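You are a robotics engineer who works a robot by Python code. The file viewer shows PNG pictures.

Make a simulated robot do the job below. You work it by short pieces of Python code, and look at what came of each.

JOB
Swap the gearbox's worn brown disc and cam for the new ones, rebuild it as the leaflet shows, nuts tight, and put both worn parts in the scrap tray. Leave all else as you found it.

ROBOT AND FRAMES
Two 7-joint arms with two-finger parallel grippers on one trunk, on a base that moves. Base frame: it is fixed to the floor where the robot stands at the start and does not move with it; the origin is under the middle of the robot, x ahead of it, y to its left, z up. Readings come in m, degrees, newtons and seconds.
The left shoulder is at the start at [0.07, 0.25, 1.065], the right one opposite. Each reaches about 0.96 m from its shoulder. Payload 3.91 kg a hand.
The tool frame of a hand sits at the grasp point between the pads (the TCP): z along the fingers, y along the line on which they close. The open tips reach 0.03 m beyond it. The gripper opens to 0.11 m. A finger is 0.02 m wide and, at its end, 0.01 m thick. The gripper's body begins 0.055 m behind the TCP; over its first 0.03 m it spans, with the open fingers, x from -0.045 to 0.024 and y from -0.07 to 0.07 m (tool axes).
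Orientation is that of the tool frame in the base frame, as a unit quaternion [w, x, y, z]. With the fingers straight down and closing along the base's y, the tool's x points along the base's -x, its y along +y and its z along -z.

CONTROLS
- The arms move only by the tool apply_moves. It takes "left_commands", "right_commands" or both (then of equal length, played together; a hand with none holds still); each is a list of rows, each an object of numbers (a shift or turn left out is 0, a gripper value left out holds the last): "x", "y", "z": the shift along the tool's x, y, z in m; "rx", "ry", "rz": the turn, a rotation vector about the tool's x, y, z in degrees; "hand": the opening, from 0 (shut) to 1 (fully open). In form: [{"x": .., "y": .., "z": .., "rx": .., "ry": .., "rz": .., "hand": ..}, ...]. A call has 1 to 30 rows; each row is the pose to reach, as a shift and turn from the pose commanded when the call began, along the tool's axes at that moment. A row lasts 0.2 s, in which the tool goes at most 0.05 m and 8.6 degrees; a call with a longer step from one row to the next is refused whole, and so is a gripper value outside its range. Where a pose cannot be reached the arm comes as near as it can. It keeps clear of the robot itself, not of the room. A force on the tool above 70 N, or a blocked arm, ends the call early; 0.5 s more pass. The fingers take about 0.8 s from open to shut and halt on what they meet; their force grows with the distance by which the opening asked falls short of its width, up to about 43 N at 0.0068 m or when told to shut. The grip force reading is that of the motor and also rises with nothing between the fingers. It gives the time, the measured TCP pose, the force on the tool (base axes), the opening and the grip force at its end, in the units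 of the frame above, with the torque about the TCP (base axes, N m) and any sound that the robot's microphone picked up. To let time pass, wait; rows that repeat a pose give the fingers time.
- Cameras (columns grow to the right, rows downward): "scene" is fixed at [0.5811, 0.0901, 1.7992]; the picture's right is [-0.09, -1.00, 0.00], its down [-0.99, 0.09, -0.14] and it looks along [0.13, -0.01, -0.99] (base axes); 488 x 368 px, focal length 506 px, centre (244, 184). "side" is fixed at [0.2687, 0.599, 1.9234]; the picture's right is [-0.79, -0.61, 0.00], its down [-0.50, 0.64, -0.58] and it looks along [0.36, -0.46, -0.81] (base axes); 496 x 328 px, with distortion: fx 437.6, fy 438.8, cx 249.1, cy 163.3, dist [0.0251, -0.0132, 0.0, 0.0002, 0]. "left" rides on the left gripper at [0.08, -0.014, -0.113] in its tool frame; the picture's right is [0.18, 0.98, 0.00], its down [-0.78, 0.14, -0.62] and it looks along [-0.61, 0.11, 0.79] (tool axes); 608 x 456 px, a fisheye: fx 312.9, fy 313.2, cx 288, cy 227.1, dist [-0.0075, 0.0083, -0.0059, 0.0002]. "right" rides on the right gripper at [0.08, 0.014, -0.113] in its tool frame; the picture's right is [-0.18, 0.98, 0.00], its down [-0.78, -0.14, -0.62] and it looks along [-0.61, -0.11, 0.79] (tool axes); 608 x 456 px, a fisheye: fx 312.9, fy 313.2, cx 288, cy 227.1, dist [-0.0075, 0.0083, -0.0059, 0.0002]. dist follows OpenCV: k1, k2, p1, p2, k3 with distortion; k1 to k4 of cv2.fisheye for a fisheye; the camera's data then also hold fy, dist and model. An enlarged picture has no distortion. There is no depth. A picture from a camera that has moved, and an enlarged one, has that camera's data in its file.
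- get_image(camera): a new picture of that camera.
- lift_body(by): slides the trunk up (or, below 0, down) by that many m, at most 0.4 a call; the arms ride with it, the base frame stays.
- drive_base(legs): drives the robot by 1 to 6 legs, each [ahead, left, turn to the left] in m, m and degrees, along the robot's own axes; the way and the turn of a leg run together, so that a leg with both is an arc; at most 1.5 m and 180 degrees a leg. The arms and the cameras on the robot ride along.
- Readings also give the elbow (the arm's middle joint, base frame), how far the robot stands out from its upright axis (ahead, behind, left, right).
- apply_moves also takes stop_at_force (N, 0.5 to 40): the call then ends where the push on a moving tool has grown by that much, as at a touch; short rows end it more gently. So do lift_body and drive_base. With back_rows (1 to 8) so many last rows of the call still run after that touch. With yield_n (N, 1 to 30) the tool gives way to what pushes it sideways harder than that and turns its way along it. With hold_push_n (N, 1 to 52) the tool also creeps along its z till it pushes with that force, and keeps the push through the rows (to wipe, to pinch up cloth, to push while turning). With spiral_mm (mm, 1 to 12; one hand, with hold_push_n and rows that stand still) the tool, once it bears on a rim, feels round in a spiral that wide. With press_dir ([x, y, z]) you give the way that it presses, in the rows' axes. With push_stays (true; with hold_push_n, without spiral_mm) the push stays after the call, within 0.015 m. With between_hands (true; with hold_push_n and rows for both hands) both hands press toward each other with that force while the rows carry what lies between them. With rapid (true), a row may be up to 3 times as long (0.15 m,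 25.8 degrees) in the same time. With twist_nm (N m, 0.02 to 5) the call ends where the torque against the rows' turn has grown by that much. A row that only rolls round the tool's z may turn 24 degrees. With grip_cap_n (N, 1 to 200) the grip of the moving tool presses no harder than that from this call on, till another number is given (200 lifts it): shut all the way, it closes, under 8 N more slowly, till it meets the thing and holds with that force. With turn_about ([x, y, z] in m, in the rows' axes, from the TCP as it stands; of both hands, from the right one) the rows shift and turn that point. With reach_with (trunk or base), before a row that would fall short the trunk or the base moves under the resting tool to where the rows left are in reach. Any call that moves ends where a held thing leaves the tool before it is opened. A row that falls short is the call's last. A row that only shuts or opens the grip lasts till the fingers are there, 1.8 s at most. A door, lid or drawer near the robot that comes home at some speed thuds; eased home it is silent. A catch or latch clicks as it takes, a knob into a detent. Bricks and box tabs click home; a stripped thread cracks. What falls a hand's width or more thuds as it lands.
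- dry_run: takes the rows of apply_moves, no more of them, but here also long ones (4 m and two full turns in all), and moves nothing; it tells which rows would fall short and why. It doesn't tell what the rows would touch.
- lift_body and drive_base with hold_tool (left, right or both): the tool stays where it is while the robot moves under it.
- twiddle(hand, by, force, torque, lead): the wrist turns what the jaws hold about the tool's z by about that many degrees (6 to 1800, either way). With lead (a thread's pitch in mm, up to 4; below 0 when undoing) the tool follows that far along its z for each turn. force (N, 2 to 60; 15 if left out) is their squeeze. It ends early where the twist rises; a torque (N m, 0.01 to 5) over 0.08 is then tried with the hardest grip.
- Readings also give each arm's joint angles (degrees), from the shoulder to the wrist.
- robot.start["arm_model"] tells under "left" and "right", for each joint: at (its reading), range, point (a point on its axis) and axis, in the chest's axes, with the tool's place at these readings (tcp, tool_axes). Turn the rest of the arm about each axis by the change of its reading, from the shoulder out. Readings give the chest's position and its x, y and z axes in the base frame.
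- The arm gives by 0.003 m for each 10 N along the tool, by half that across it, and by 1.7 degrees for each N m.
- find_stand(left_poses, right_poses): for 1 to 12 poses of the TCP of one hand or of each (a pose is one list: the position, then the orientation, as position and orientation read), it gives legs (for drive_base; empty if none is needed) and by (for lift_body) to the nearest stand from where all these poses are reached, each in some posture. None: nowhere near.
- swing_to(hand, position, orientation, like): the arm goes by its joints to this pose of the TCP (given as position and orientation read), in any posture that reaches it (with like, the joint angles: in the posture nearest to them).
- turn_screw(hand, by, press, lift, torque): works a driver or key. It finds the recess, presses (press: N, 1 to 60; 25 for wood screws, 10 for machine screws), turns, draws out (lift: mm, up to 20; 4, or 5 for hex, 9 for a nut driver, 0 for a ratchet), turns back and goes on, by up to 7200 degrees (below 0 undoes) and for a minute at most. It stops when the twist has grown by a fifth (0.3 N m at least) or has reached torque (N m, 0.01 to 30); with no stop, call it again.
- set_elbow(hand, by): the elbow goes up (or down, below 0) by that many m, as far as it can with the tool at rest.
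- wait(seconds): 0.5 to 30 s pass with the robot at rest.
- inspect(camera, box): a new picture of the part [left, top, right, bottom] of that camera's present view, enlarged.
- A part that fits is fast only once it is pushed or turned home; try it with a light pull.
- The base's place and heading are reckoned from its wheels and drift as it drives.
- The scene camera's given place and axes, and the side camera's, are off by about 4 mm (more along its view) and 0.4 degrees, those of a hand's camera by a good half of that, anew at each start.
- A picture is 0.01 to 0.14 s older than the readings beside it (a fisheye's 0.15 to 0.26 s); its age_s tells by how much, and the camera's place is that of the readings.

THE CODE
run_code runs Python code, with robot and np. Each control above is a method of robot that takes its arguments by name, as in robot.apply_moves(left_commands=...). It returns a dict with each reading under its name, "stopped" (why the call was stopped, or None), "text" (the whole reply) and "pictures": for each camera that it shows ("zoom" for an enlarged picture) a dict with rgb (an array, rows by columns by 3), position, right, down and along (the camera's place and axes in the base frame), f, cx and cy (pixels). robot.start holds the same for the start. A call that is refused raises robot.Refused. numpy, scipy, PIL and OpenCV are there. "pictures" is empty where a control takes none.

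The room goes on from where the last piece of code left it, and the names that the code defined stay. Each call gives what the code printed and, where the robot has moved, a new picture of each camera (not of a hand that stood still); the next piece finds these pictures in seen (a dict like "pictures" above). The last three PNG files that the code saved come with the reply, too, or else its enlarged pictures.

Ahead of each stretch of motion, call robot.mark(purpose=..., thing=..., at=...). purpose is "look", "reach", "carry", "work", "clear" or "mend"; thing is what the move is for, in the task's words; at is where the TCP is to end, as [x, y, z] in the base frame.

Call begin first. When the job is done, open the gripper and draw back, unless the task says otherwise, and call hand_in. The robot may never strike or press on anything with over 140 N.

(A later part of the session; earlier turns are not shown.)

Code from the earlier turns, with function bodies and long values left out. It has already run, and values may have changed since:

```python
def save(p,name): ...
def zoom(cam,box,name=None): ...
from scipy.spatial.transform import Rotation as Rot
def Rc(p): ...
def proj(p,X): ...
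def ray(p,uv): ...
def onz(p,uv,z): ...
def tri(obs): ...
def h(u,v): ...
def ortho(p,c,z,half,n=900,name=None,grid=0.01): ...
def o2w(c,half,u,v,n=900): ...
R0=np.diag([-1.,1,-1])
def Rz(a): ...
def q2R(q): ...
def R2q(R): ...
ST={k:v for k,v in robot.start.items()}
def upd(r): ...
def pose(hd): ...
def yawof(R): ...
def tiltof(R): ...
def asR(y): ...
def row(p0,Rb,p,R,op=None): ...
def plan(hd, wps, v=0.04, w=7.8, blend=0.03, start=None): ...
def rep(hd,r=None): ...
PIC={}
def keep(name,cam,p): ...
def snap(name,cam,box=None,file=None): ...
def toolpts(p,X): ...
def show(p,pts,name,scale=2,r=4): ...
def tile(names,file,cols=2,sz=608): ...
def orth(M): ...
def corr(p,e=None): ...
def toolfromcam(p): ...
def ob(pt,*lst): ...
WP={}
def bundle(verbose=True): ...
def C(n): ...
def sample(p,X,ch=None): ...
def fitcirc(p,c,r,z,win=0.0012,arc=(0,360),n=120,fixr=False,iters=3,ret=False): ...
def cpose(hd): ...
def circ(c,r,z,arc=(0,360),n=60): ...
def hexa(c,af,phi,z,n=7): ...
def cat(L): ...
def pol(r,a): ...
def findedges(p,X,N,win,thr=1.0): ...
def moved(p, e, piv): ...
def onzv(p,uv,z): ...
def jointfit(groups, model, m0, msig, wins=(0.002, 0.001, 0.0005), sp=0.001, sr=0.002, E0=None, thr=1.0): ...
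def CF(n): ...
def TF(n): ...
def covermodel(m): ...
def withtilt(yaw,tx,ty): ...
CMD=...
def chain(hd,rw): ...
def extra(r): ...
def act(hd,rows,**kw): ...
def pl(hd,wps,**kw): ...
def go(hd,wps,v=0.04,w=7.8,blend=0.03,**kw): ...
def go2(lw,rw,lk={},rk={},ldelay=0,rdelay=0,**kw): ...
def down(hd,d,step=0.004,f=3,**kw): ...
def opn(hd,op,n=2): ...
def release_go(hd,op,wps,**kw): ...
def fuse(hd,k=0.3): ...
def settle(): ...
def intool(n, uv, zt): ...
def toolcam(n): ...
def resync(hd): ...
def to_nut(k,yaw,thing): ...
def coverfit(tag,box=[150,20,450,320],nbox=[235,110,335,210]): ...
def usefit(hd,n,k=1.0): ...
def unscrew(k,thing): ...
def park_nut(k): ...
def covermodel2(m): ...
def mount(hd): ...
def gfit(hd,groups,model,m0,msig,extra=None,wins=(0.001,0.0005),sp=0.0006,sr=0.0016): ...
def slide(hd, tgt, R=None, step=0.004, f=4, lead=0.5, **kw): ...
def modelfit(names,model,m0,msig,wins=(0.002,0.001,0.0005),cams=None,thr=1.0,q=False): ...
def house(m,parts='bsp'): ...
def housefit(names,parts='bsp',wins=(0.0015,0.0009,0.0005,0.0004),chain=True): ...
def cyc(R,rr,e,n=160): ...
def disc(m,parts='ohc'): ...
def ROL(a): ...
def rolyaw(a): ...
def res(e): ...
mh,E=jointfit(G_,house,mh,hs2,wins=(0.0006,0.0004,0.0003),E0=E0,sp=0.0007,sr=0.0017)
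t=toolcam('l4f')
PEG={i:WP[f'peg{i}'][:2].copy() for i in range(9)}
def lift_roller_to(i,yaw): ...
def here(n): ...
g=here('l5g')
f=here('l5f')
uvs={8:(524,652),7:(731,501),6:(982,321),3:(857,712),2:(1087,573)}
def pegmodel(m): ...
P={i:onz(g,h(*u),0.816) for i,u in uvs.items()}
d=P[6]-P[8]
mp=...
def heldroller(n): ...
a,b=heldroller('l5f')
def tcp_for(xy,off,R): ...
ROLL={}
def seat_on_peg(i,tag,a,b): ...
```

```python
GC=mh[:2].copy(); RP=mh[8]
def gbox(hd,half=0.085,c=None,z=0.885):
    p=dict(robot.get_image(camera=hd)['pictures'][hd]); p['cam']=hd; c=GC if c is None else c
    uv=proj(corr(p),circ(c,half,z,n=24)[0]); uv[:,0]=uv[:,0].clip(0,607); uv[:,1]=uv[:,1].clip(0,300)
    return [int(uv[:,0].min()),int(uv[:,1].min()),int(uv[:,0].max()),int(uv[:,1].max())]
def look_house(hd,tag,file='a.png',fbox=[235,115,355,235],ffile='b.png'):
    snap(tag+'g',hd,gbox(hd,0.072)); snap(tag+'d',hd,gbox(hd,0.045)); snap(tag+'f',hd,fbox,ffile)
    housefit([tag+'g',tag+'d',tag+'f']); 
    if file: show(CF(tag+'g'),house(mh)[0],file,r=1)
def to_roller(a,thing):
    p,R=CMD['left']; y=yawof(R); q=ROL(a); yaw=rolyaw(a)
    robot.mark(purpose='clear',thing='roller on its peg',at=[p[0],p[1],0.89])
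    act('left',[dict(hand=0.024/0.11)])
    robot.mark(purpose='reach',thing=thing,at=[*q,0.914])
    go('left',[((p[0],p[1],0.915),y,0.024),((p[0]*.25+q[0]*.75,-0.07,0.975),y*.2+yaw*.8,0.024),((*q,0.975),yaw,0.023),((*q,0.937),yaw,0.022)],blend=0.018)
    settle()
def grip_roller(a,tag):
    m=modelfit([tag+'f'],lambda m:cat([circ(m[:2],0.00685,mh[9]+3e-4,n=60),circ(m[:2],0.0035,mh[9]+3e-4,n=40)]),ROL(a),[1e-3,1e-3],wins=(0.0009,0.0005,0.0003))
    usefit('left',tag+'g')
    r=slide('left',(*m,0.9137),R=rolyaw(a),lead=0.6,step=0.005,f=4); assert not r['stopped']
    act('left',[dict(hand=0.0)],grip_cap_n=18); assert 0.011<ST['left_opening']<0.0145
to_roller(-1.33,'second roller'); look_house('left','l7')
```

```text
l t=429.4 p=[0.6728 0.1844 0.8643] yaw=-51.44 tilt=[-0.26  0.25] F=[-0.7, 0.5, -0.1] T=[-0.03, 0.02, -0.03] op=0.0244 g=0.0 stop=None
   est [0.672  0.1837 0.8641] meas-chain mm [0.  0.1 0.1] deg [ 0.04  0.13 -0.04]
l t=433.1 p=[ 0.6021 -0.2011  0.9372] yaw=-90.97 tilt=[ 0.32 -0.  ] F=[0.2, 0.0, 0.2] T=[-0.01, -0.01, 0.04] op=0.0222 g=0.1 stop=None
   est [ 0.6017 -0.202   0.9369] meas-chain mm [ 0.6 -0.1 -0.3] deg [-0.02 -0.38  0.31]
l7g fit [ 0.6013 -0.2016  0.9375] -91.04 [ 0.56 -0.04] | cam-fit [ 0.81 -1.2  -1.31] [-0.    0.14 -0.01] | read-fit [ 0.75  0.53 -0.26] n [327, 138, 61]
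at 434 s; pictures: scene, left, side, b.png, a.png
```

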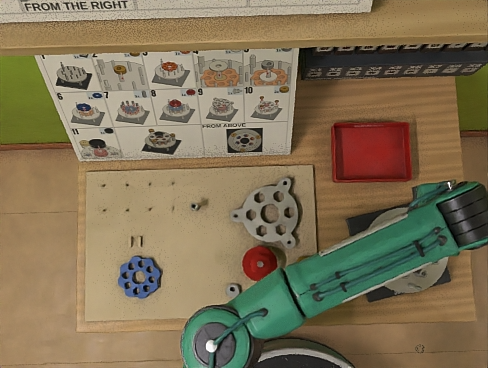

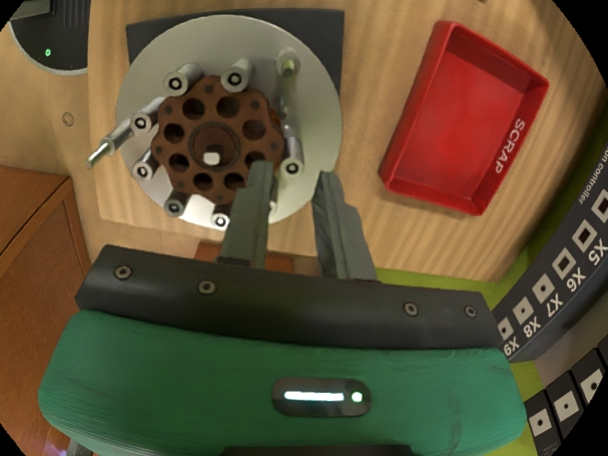

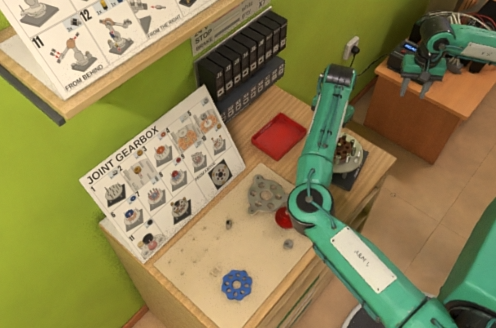

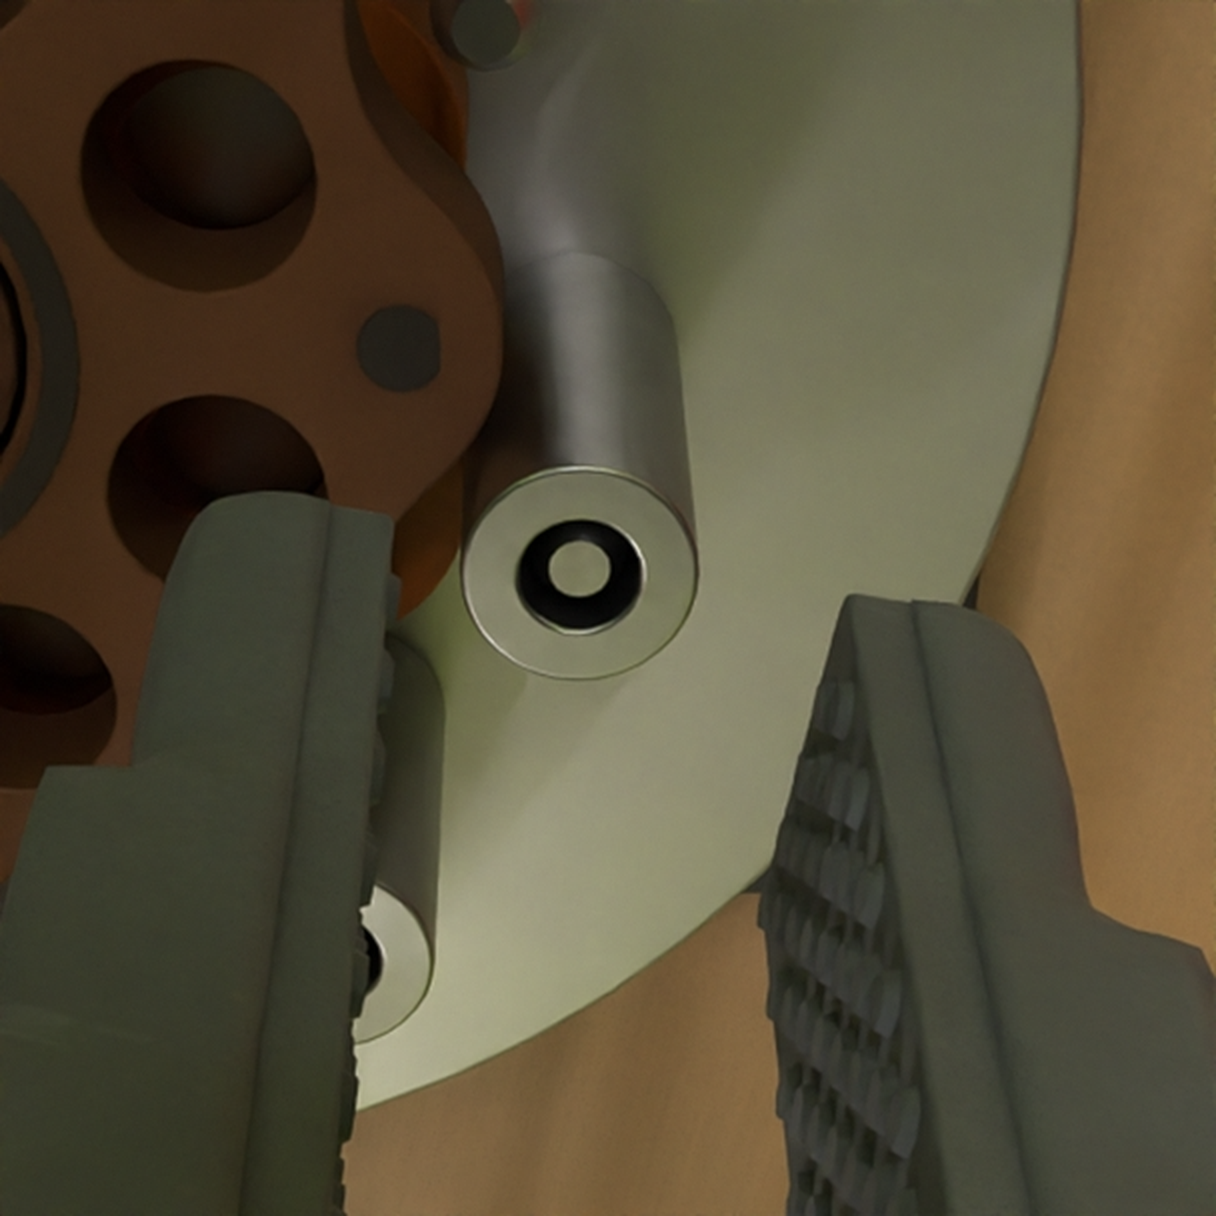

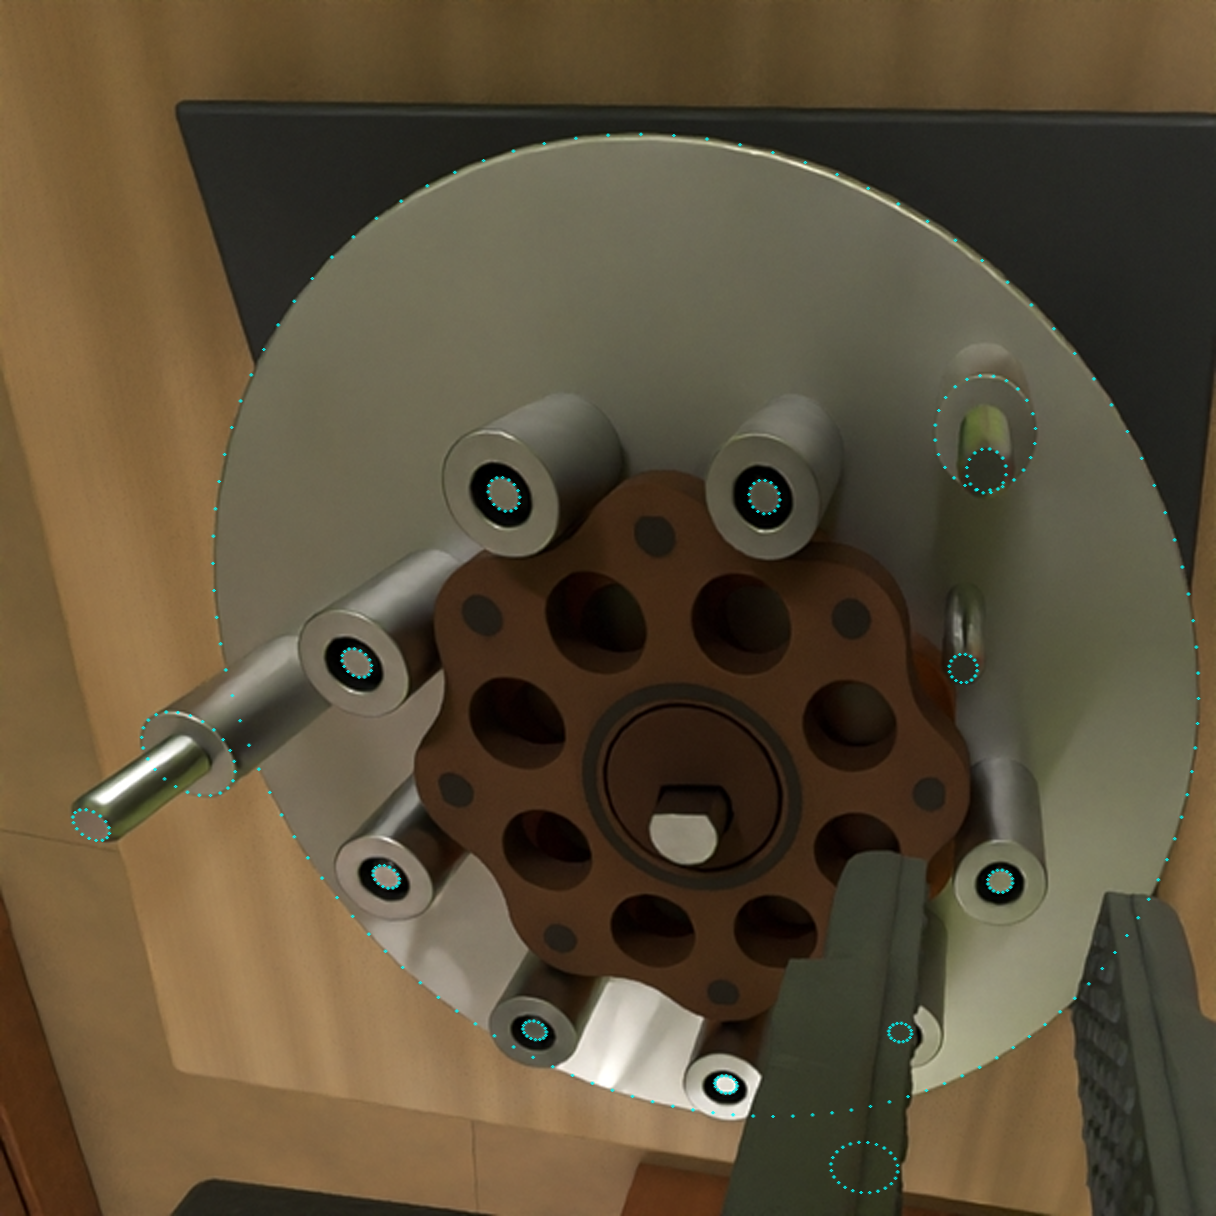

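```python
grip_roller(-1.33,'l7')
lift_roller_to(7,-80)
def look_pegs(tag):
    snap(tag+'g','left',[170,20,450,300],'a.png'); snap(tag+'f','left',[235,95,365,225],'b.png')
    here(tag+'g'); here(tag+'f')
    m=modelfit([tag+'g',tag+'f'],pegmodel,mp,[.002,.002,.002,.2,1e-5],wins=(0.0016,0.001,0.0005,0.0003),thr=0.5)
    show(CF(tag+'g'),pegmodel(m)[0],'a.png',r=1); show(CF(tag+'f'),pegmodel(m)[0],'b.png',r=1); return m
m=look_pegs('l8'); a,b=heldroller('l8f')
```

```text
fit [ 0.6017 -0.2022] n 100 inl 86
l t=435.0 p=[ 0.6029 -0.2023  0.9136] yaw=-90.97 tilt=[ 0.32 -0.  ] F=[0.3, 0.4, 0.0] T=[0.04, 0.01, 0.01] op=0.0222 g=0.0 stop=None
   est [ 0.602  -0.2022  0.9135] meas-chain mm [ 1.  -0.  -0.6] deg [-0.03 -0.34  0.34]
l t=436.8 p=[ 0.6027 -0.2024  0.9133] yaw=-91.30 tilt=[0. 0.] F=[0.4, 0.2, 0.1] T=[0.0, 0.03, 0.02] op=0.0132 g=13.0 stop=None
   est [ 0.6021 -0.2025  0.9135] meas-chain mm [ 0.5 -1.1  0.1] deg [-0.04  0.14 -0.08]
l t=438.6 p=[ 0.6013 -0.2024  0.9466] yaw=-91.30 tilt=[-0.   -0.16] F=[0.2, -0.5, -0.3] T=[0.0, 0.0, 0.02] op=0.0131 g=16.8 stop=None
   est [ 0.6019 -0.2026  0.9464] meas-chain mm [-0.9 -0.3 -0.4] deg [-0.17  0.1  -0.02]
l t=442.3 p=[0.6752 0.2279 0.8937] yaw=-80.02 tilt=[0.06 0.25] F=[0.0, -0.2, 0.0] T=[0.0, 0.02, 0.02] op=0.0131 g=16.4 stop=None
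   est [0.6753 0.2282 0.8944] meas-chain mm [ 1.  -0.1 -1.9] deg [ 0.21 -0.08 -0.04]
  fit [ 0.6708  0.1837  0.8147 86.7248  0.0017] n 146 inl 140
roller top [  0.0503  -0.0442 -23.8774] foot [-0.1684 -0.1229]
at 443 s; pictures: scene, left, side, a.png, b.png
```

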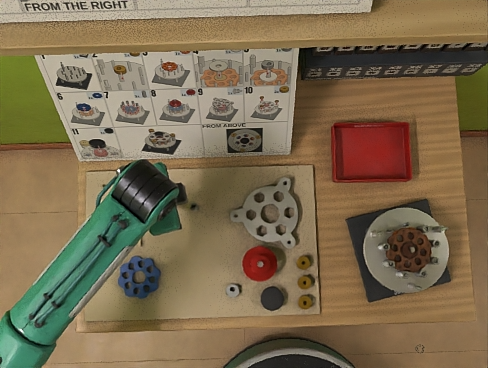

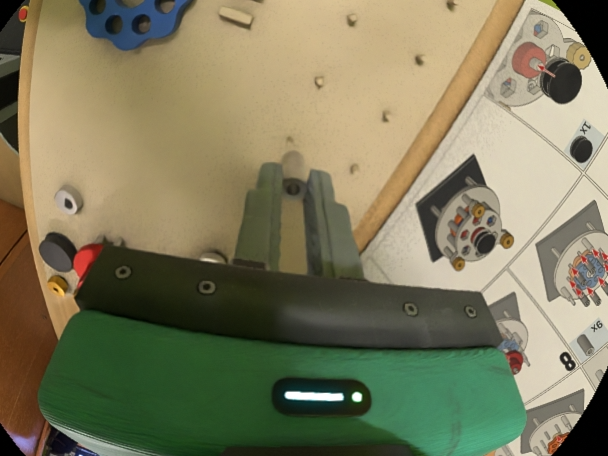

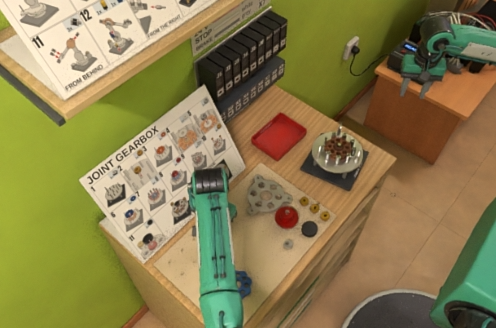

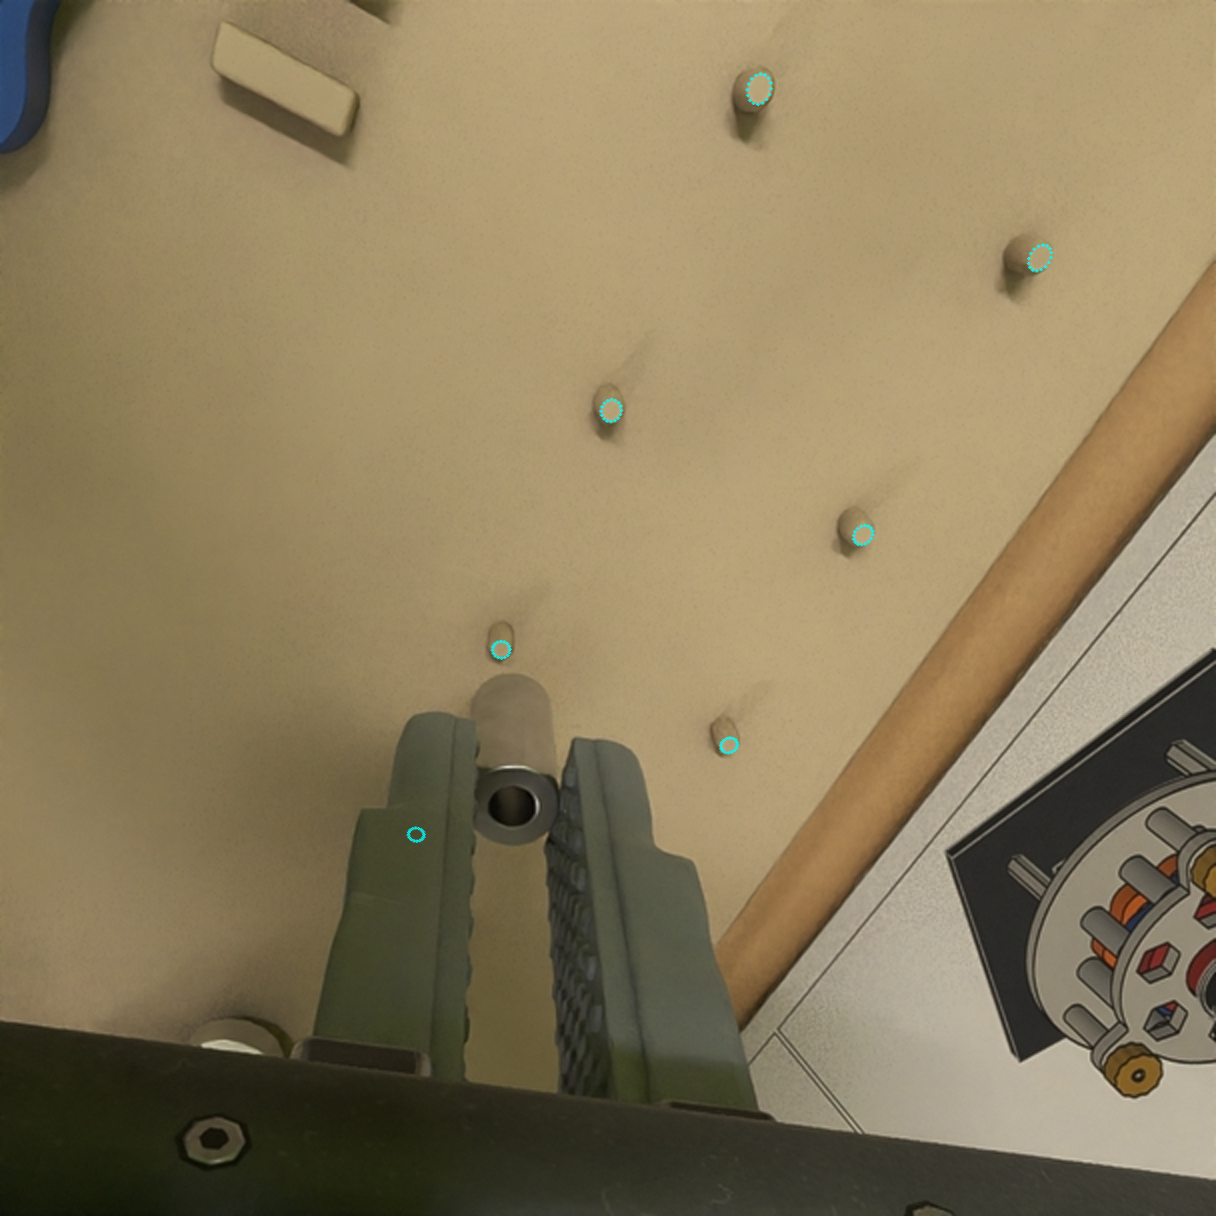

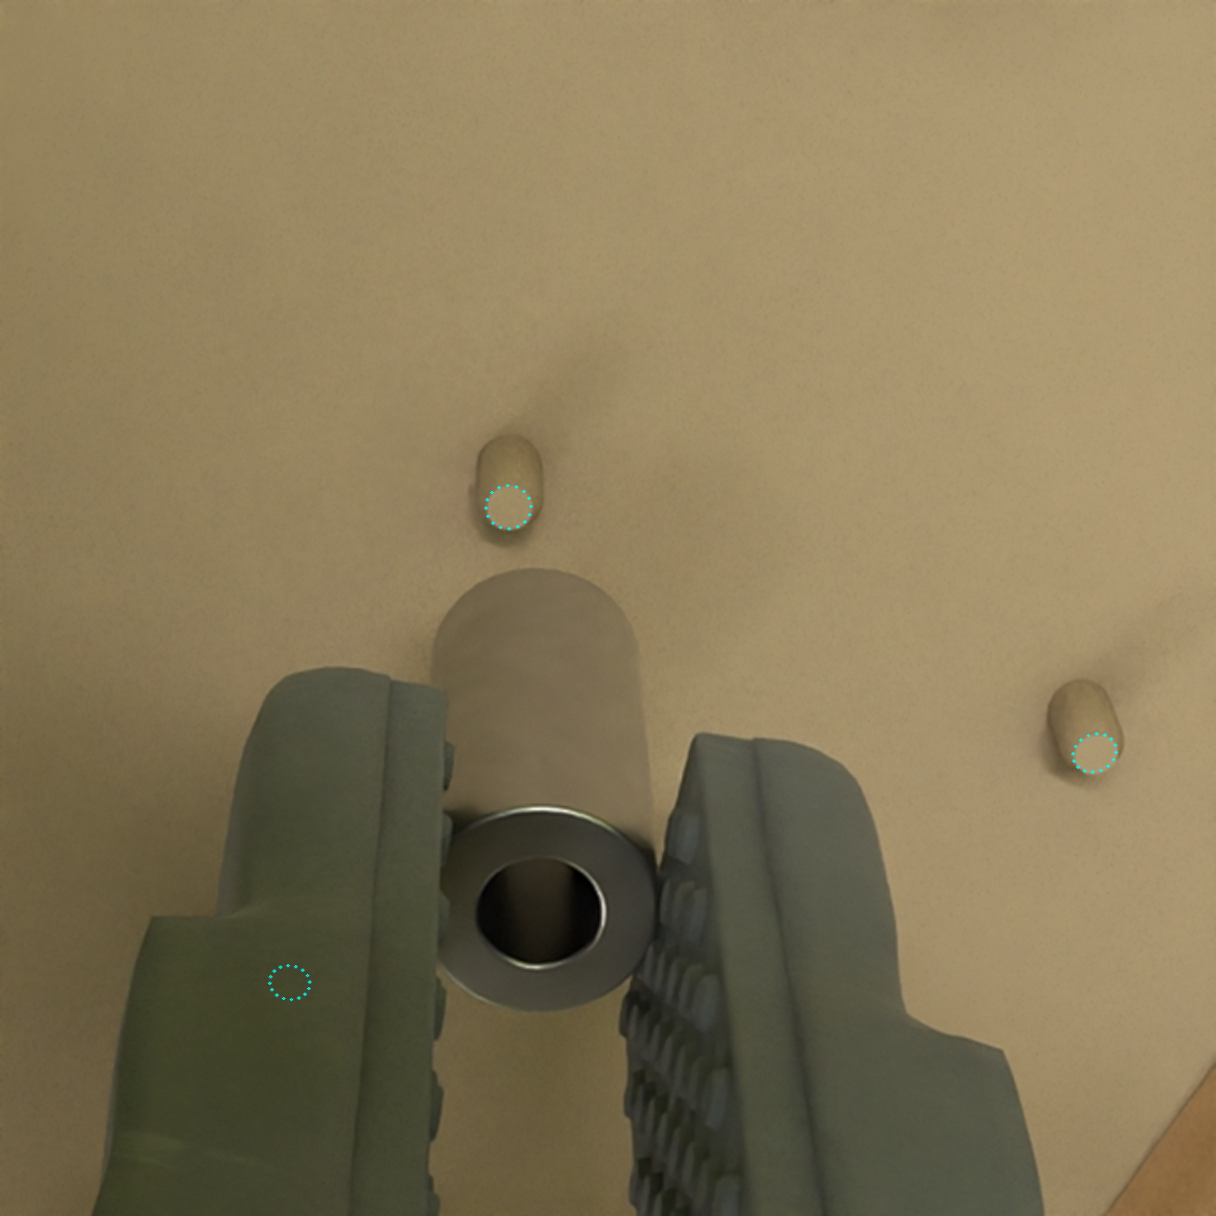

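```python
def setpegs(m):
    for i in range(9):
        k,rw=(8-i,0) if i>=4 else (4-i,1); PEG[i]=m[:2]+pol(0.045*k,m[3])+pol(0.05*rw,m[3]-90)
def seat_on_peg(i,tag,a,b,m):
    setpegs(m); xy=tcp_for(PEG[i],[*b,a[2]-0.031],TF(tag+'f')[1]); zc=m[2]-0.0062-(a[2]-0.031)
    slide('left',(*xy,zc+0.011),lead=0.7,step=0.007,f=None)
    r=slide('left',(*xy,zc-0.004),step=0.003,f=3); print('expected',zc)
    ROLL[i]=[CMD['left'][0].copy(),yawof(CMD['left'][1])]
    assert r['stopped'] and CMD['left'][0][2]<zc+0.003
    setpegs((m+mp)/2)
seat_on_peg(7,'l8',a,b,m)
to_roller(198.67,'third roller'); look_house('left','l9')
```

```text
l t=443.7 p=[0.6747 0.2291 0.8742] yaw=-79.93 tilt=[-0.06 -0.25] F=[0.2, -0.2, 0.0] T=[0.01, -0.02, -0.04] op=0.0131 g=16.1 stop=None
   est [0.6737 0.2285 0.8744] meas-chain mm [ 1.   0.6 -0.2] deg [-0.31  0.1   0.03]
l t=445.4 p=[0.6752 0.2282 0.8635] yaw=-79.93 tilt=[-0.06 -0.25] F=[0.8, -1.0, 0.3] T=[0.01, 0.0, 0.0] op=0.0131 g=16.6 stop=stopped in row 5 (left hand): the force on the tool changed by as much as was asked; the commanded pose now lies on the row's line, as far along as the tool got
  > stopped in row 5 (left hand): the force on the tool changed by as much as was asked; the commanded pose now lies on the row's line, as far along as the tool got
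   est [0.6746 0.2284 0.8633] meas-chain mm [1.2 0.  3.9] deg [-0.23  0.07  0.05]
expected 0.8634224897000242
l t=445.9 p=[0.6752 0.2277 0.8636] yaw=-79.93 tilt=[-0.07 -0.09] F=[0.0, -0.2, 0.1] T=[0.01, -0.01, -0.05] op=0.0238 g=0.0 stop=None
   est [0.6748 0.2281 0.8633] meas-chain mm [ 0.5 -0.9 -0.2] deg [0.01 0.07 0.  ]
l t=449.9 p=[ 0.51   -0.2147  0.9359] yaw=-71.61 tilt=[ 0.25 -0.04] F=[0.1, -0.7, -0.1] T=[0.04, 0.01, -0.02] op=0.022 g=0.0 stop=None
   est [ 0.5119 -0.2152  0.9365] meas-chain mm [-3.3  0.7 -1.5] deg [-0.02 -0.21 -0.29]
l9g fit [ 0.5107 -0.2144  0.9365] -71.64 [ 0.17 -0.06] | cam-fit [-1.47 -0.37 -1.25] [0.05 0.   0.03] | read-fit [-0.75 -0.11 -0.37] n [316, 157, 110]
at 450 s; pictures: scene, left, side, b.png, a.png
```

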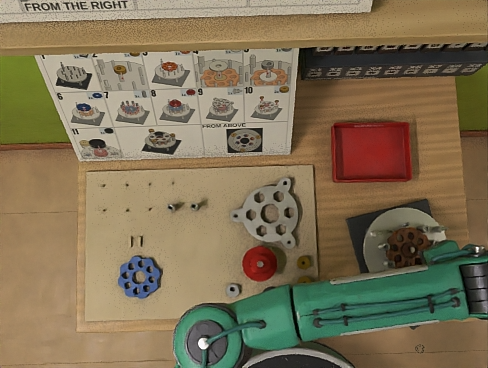

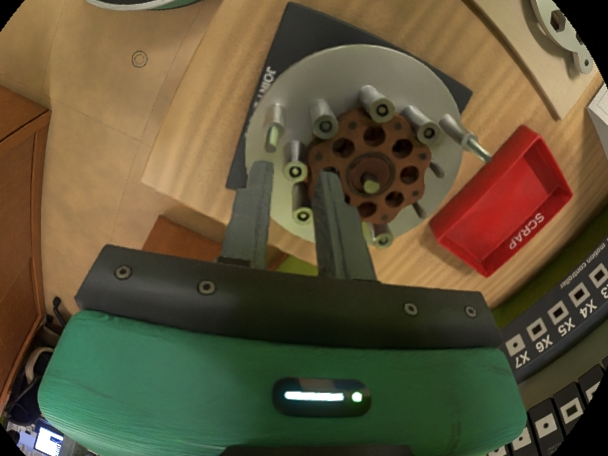

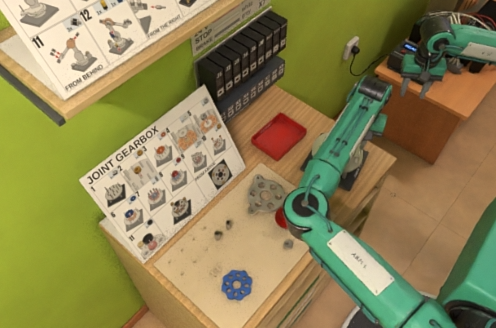

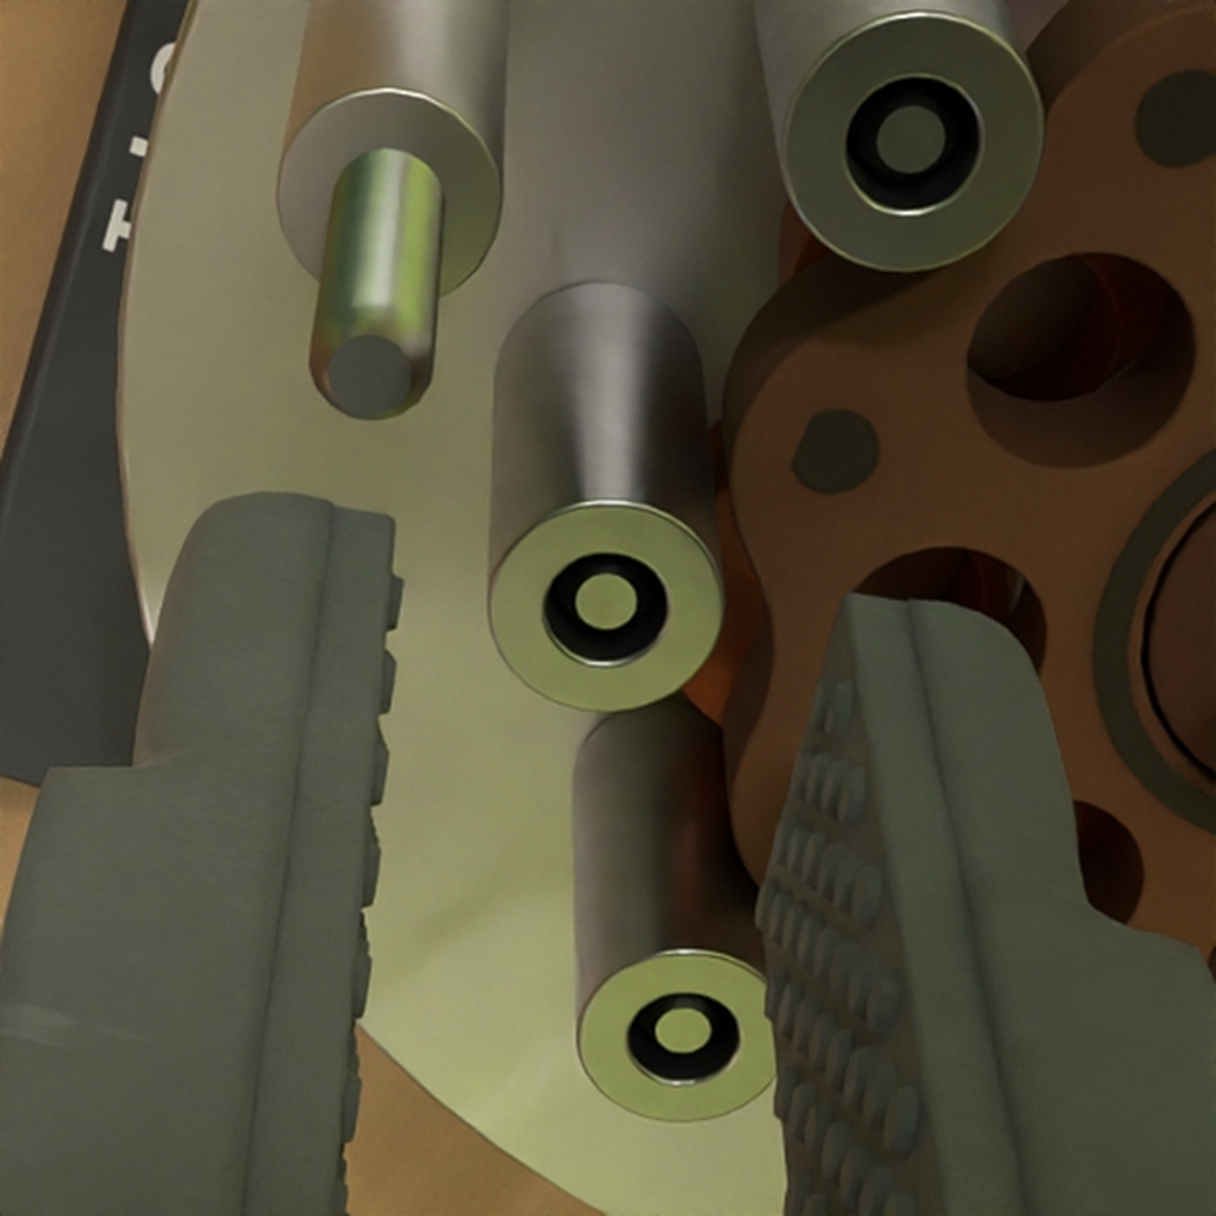

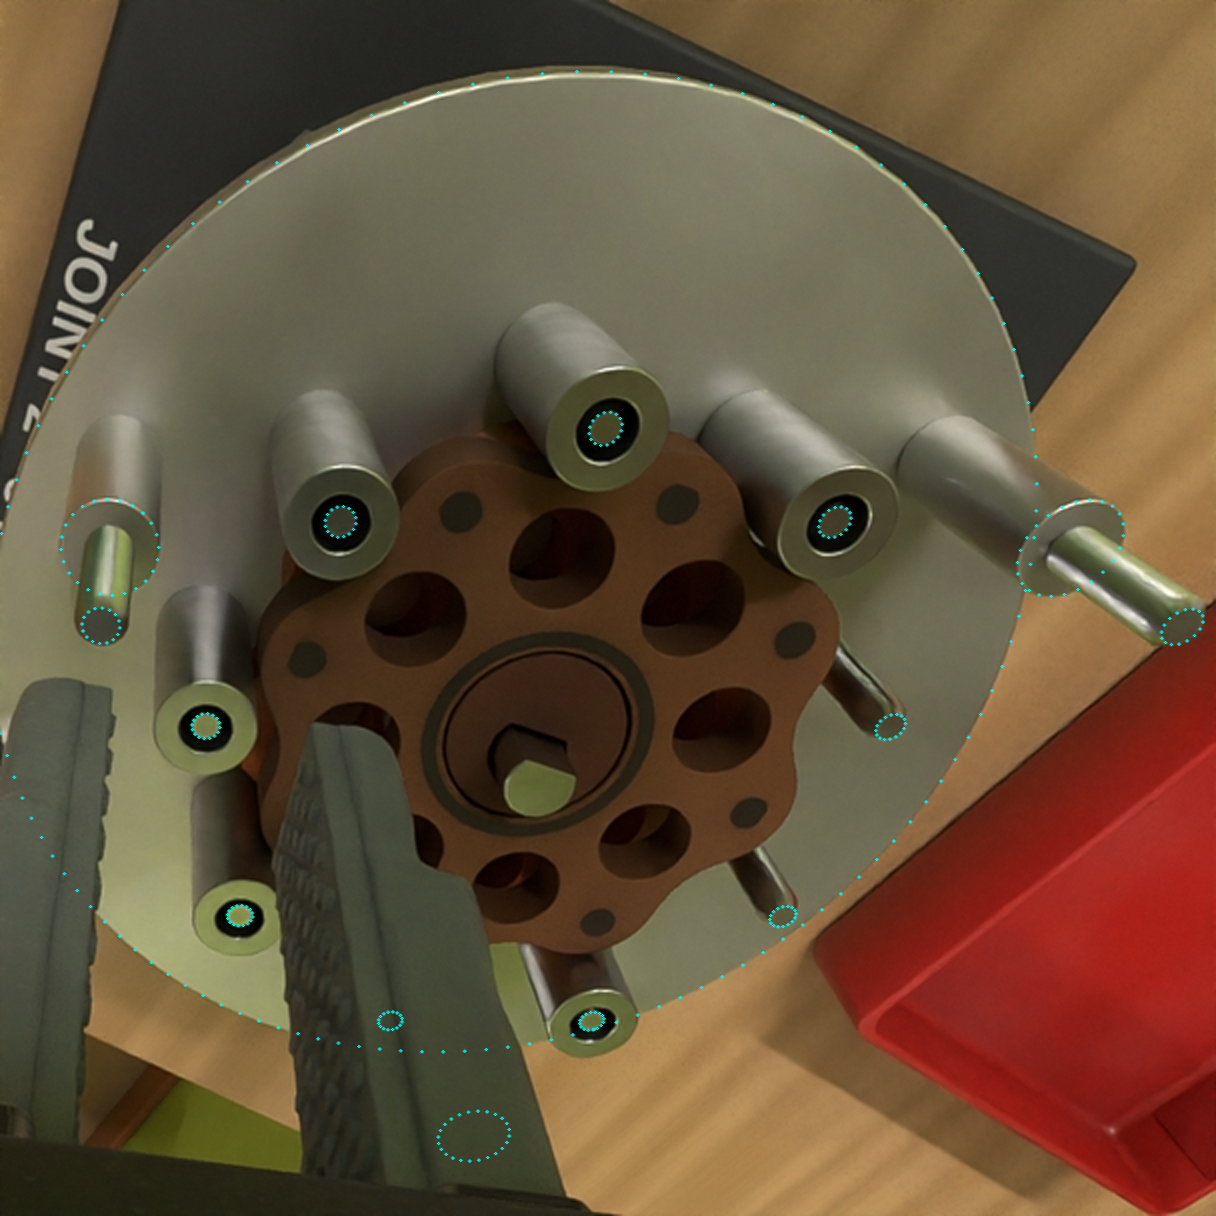

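```python
grip_roller(198.67,'l9')
lift_roller_to(6,-75)
m=look_pegs('l10'); a,b=heldroller('l10f')
```

```text
fit [ 0.5129 -0.2157] n 100 inl 99
l t=451.8 p=[ 0.5137 -0.2171  0.9138] yaw=-71.61 tilt=[ 0.25 -0.04] F=[0.5, -0.5, -0.4] T=[-0.01, 0.0, 0.02] op=0.022 g=0.1 stop=None
   est [ 0.5131 -0.216   0.9137] meas-chain mm [ 0.5 -1.2 -0.2] deg [-0.05 -0.22 -0.23]
l t=453.1 p=[ 0.5134 -0.2185  0.9136] yaw=-71.70 tilt=[-0.03  0.16] F=[0.1, -1.1, -0.9] T=[-0.01, -0.02, 0.0] op=0.013 g=12.5 stop=None
   est [ 0.5131 -0.2166  0.9137] meas-chain mm [ 0.1 -1.7  0.2] deg [ 0.12  0.13 -0.28]
l t=455.0 p=[ 0.513  -0.2161  0.9483] yaw=-71.20 tilt=[-0.12  0.23] F=[0.4, -0.6, -1.0] T=[0.04, 0.0, 0.04] op=0.013 g=13.6 stop=None
   est [ 0.5133 -0.2166  0.9468] meas-chain mm [ 0.4 -0.2  0.4] deg [0.13 0.2  0.35]
l t=459.8 p=[0.6769 0.2732 0.8946] yaw=-74.89 tilt=[0.14 0.18] F=[-1.0, -0.5, -0.9] T=[0.01, -0.01, -0.03] op=0.0129 g=16.3 stop=None
   est [0.6768 0.2734 0.8949] meas-chain mm [ 0.  -0.  -0.3] deg [ 0.09 -0.05  0.08]
  fit [ 0.6716  0.1845  0.8143 86.7338  0.0017] n 181 inl 155
roller top [ -0.3917   0.0049 -24.3638] foot [-0.552  -0.5948]
at 460 s; pictures: scene, left, side, a.png, b.png
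```

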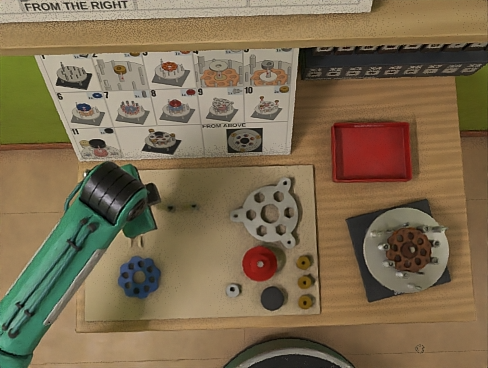

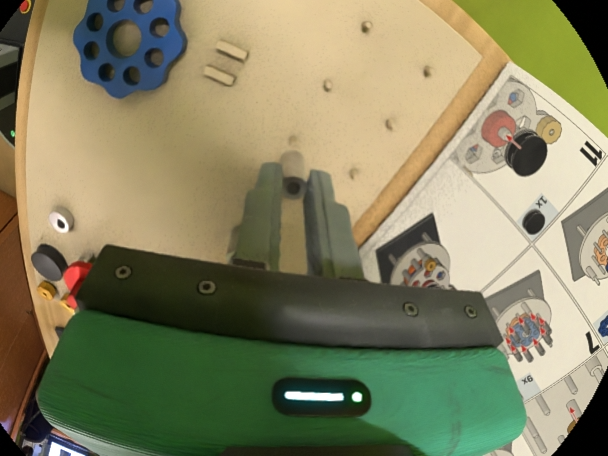

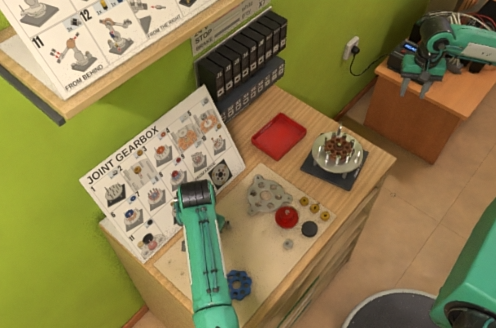

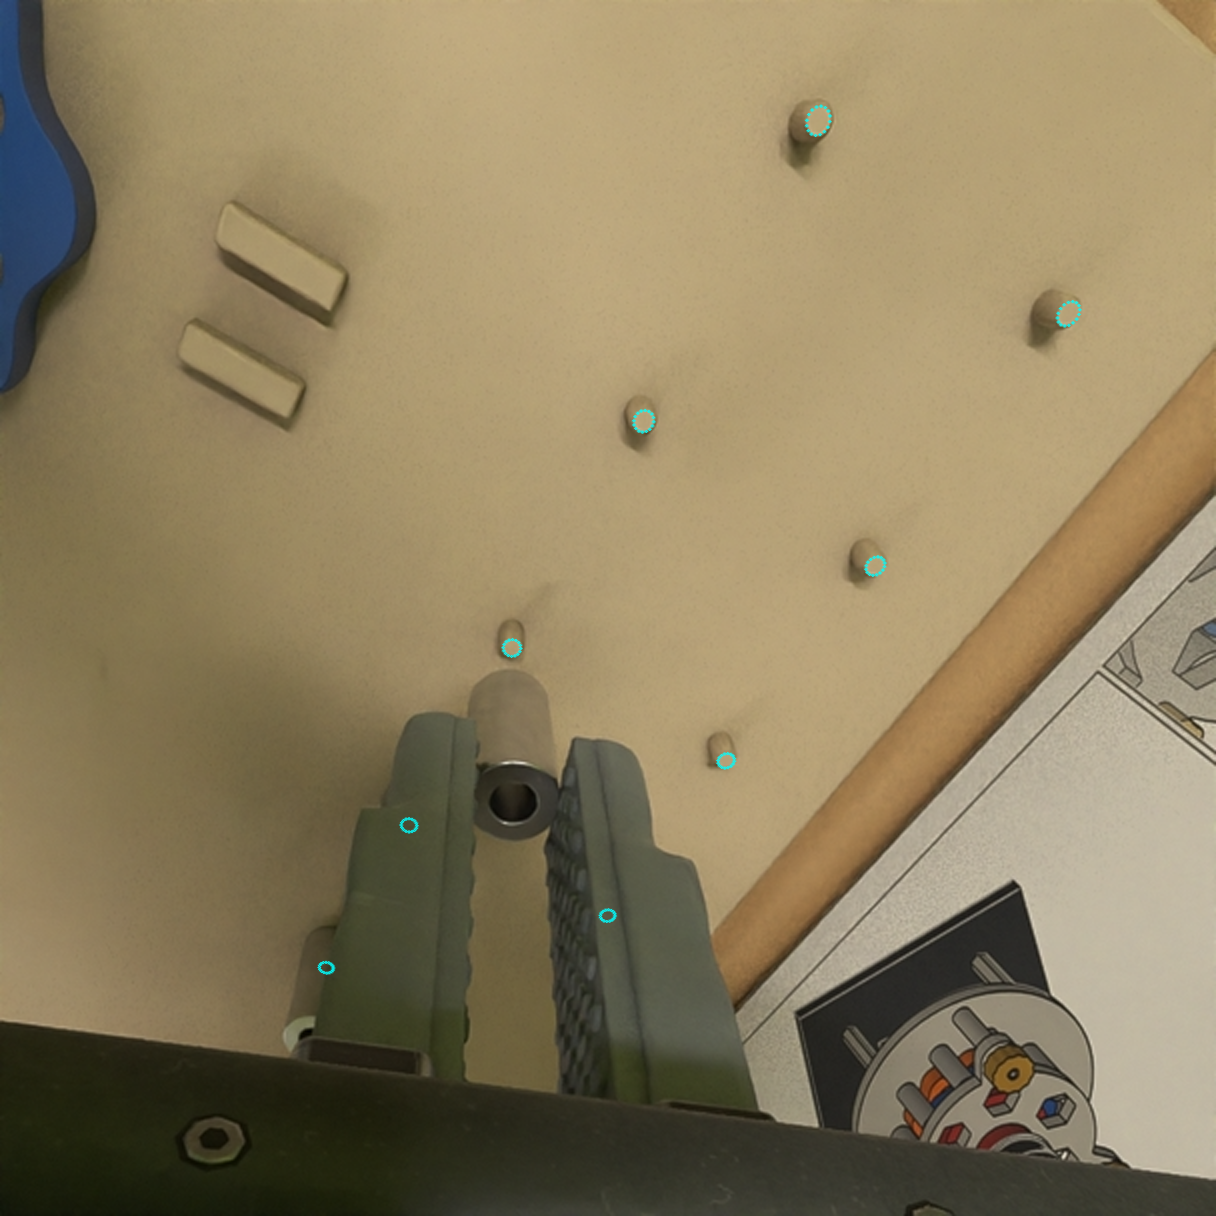

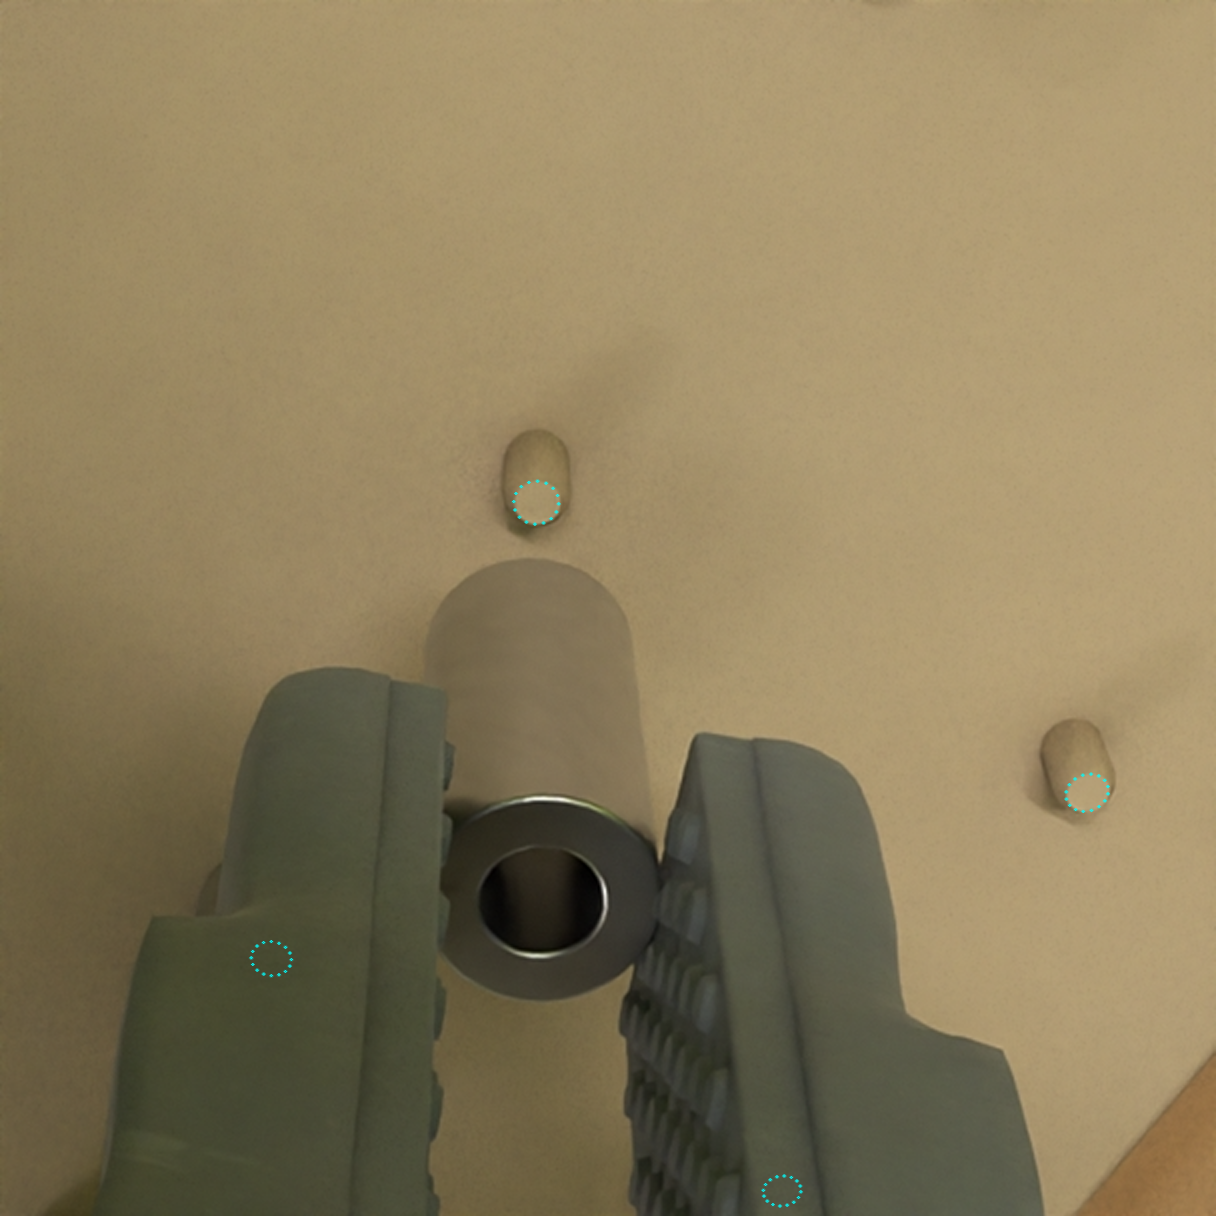

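```python
seat_on_peg(6,'l10',a,b,m)
to_roller(158.67,'fourth roller'); look_house('left','l11')
```

```text
l t=461.3 p=[0.6764 0.273  0.8743] yaw=-74.89 tilt=[-0.02  0.16] F=[0.4, 0.4, -0.8] T=[0.01, 0.0, -0.03] op=0.0129 g=16.6 stop=None
   est [0.6772 0.2736 0.8744] meas-chain mm [-0.6 -1.  -0.3] deg [0.1  0.04 0.04]
l t=462.9 p=[0.6769 0.2739 0.8643] yaw=-74.89 tilt=[0.14 0.18] F=[0.2, -0.1, -0.4] T=[0.01, 0.03, 0.01] op=0.0129 g=16.4 stop=stopped in row 5 (left hand): the force on the tool changed by as much as was asked; the commanded pose now lies on the row's line, as far along as the tool got
  > stopped in row 5 (left hand): the force on the tool changed by as much as was asked; the commanded pose now lies on the row's line, as far along as the tool got
   est [0.677  0.2735 0.8637] meas-chain mm [-0.3 -0.4  4.2] deg [ 0.03 -0.07  0.09]
expected 0.8634900570452352
l t=463.4 p=[0.6769 0.2744 0.8644] yaw=-74.89 tilt=[-0.02  0.16] F=[0.8, -1.1, 1.2] T=[-0.04, -0.01, 0.04] op=0.0241 g=0.1 stop=None
   est [0.677  0.2736 0.8637] meas-chain mm [0.  0.5 0.1] deg [0.03 0.07 0.05]
l t=467.6 p=[ 0.5136 -0.1847  0.9379] yaw=-111.44 tilt=[ 0.13 -0.19] F=[0.4, -0.3, -1.0] T=[0.0, 0.02, 0.01] op=0.0223 g=0.1 stop=None
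   est [ 0.5136 -0.1844  0.937 ] meas-chain mm [-0.  -0.2 -0.1] deg [-0.2  -0.1  -0.14]
l11g fit [ 0.5134 -0.1846  0.938 ] -111.52 [ 0.11 -0.25] | cam-fit [ 0.27  0.3  -2.02] [0.05 0.03 0.03] | read-fit [ 0.23 -0.15  0.02] n [340, 154, 101]
at 468 s; pictures: scene, left, side, b.png, a.png
```

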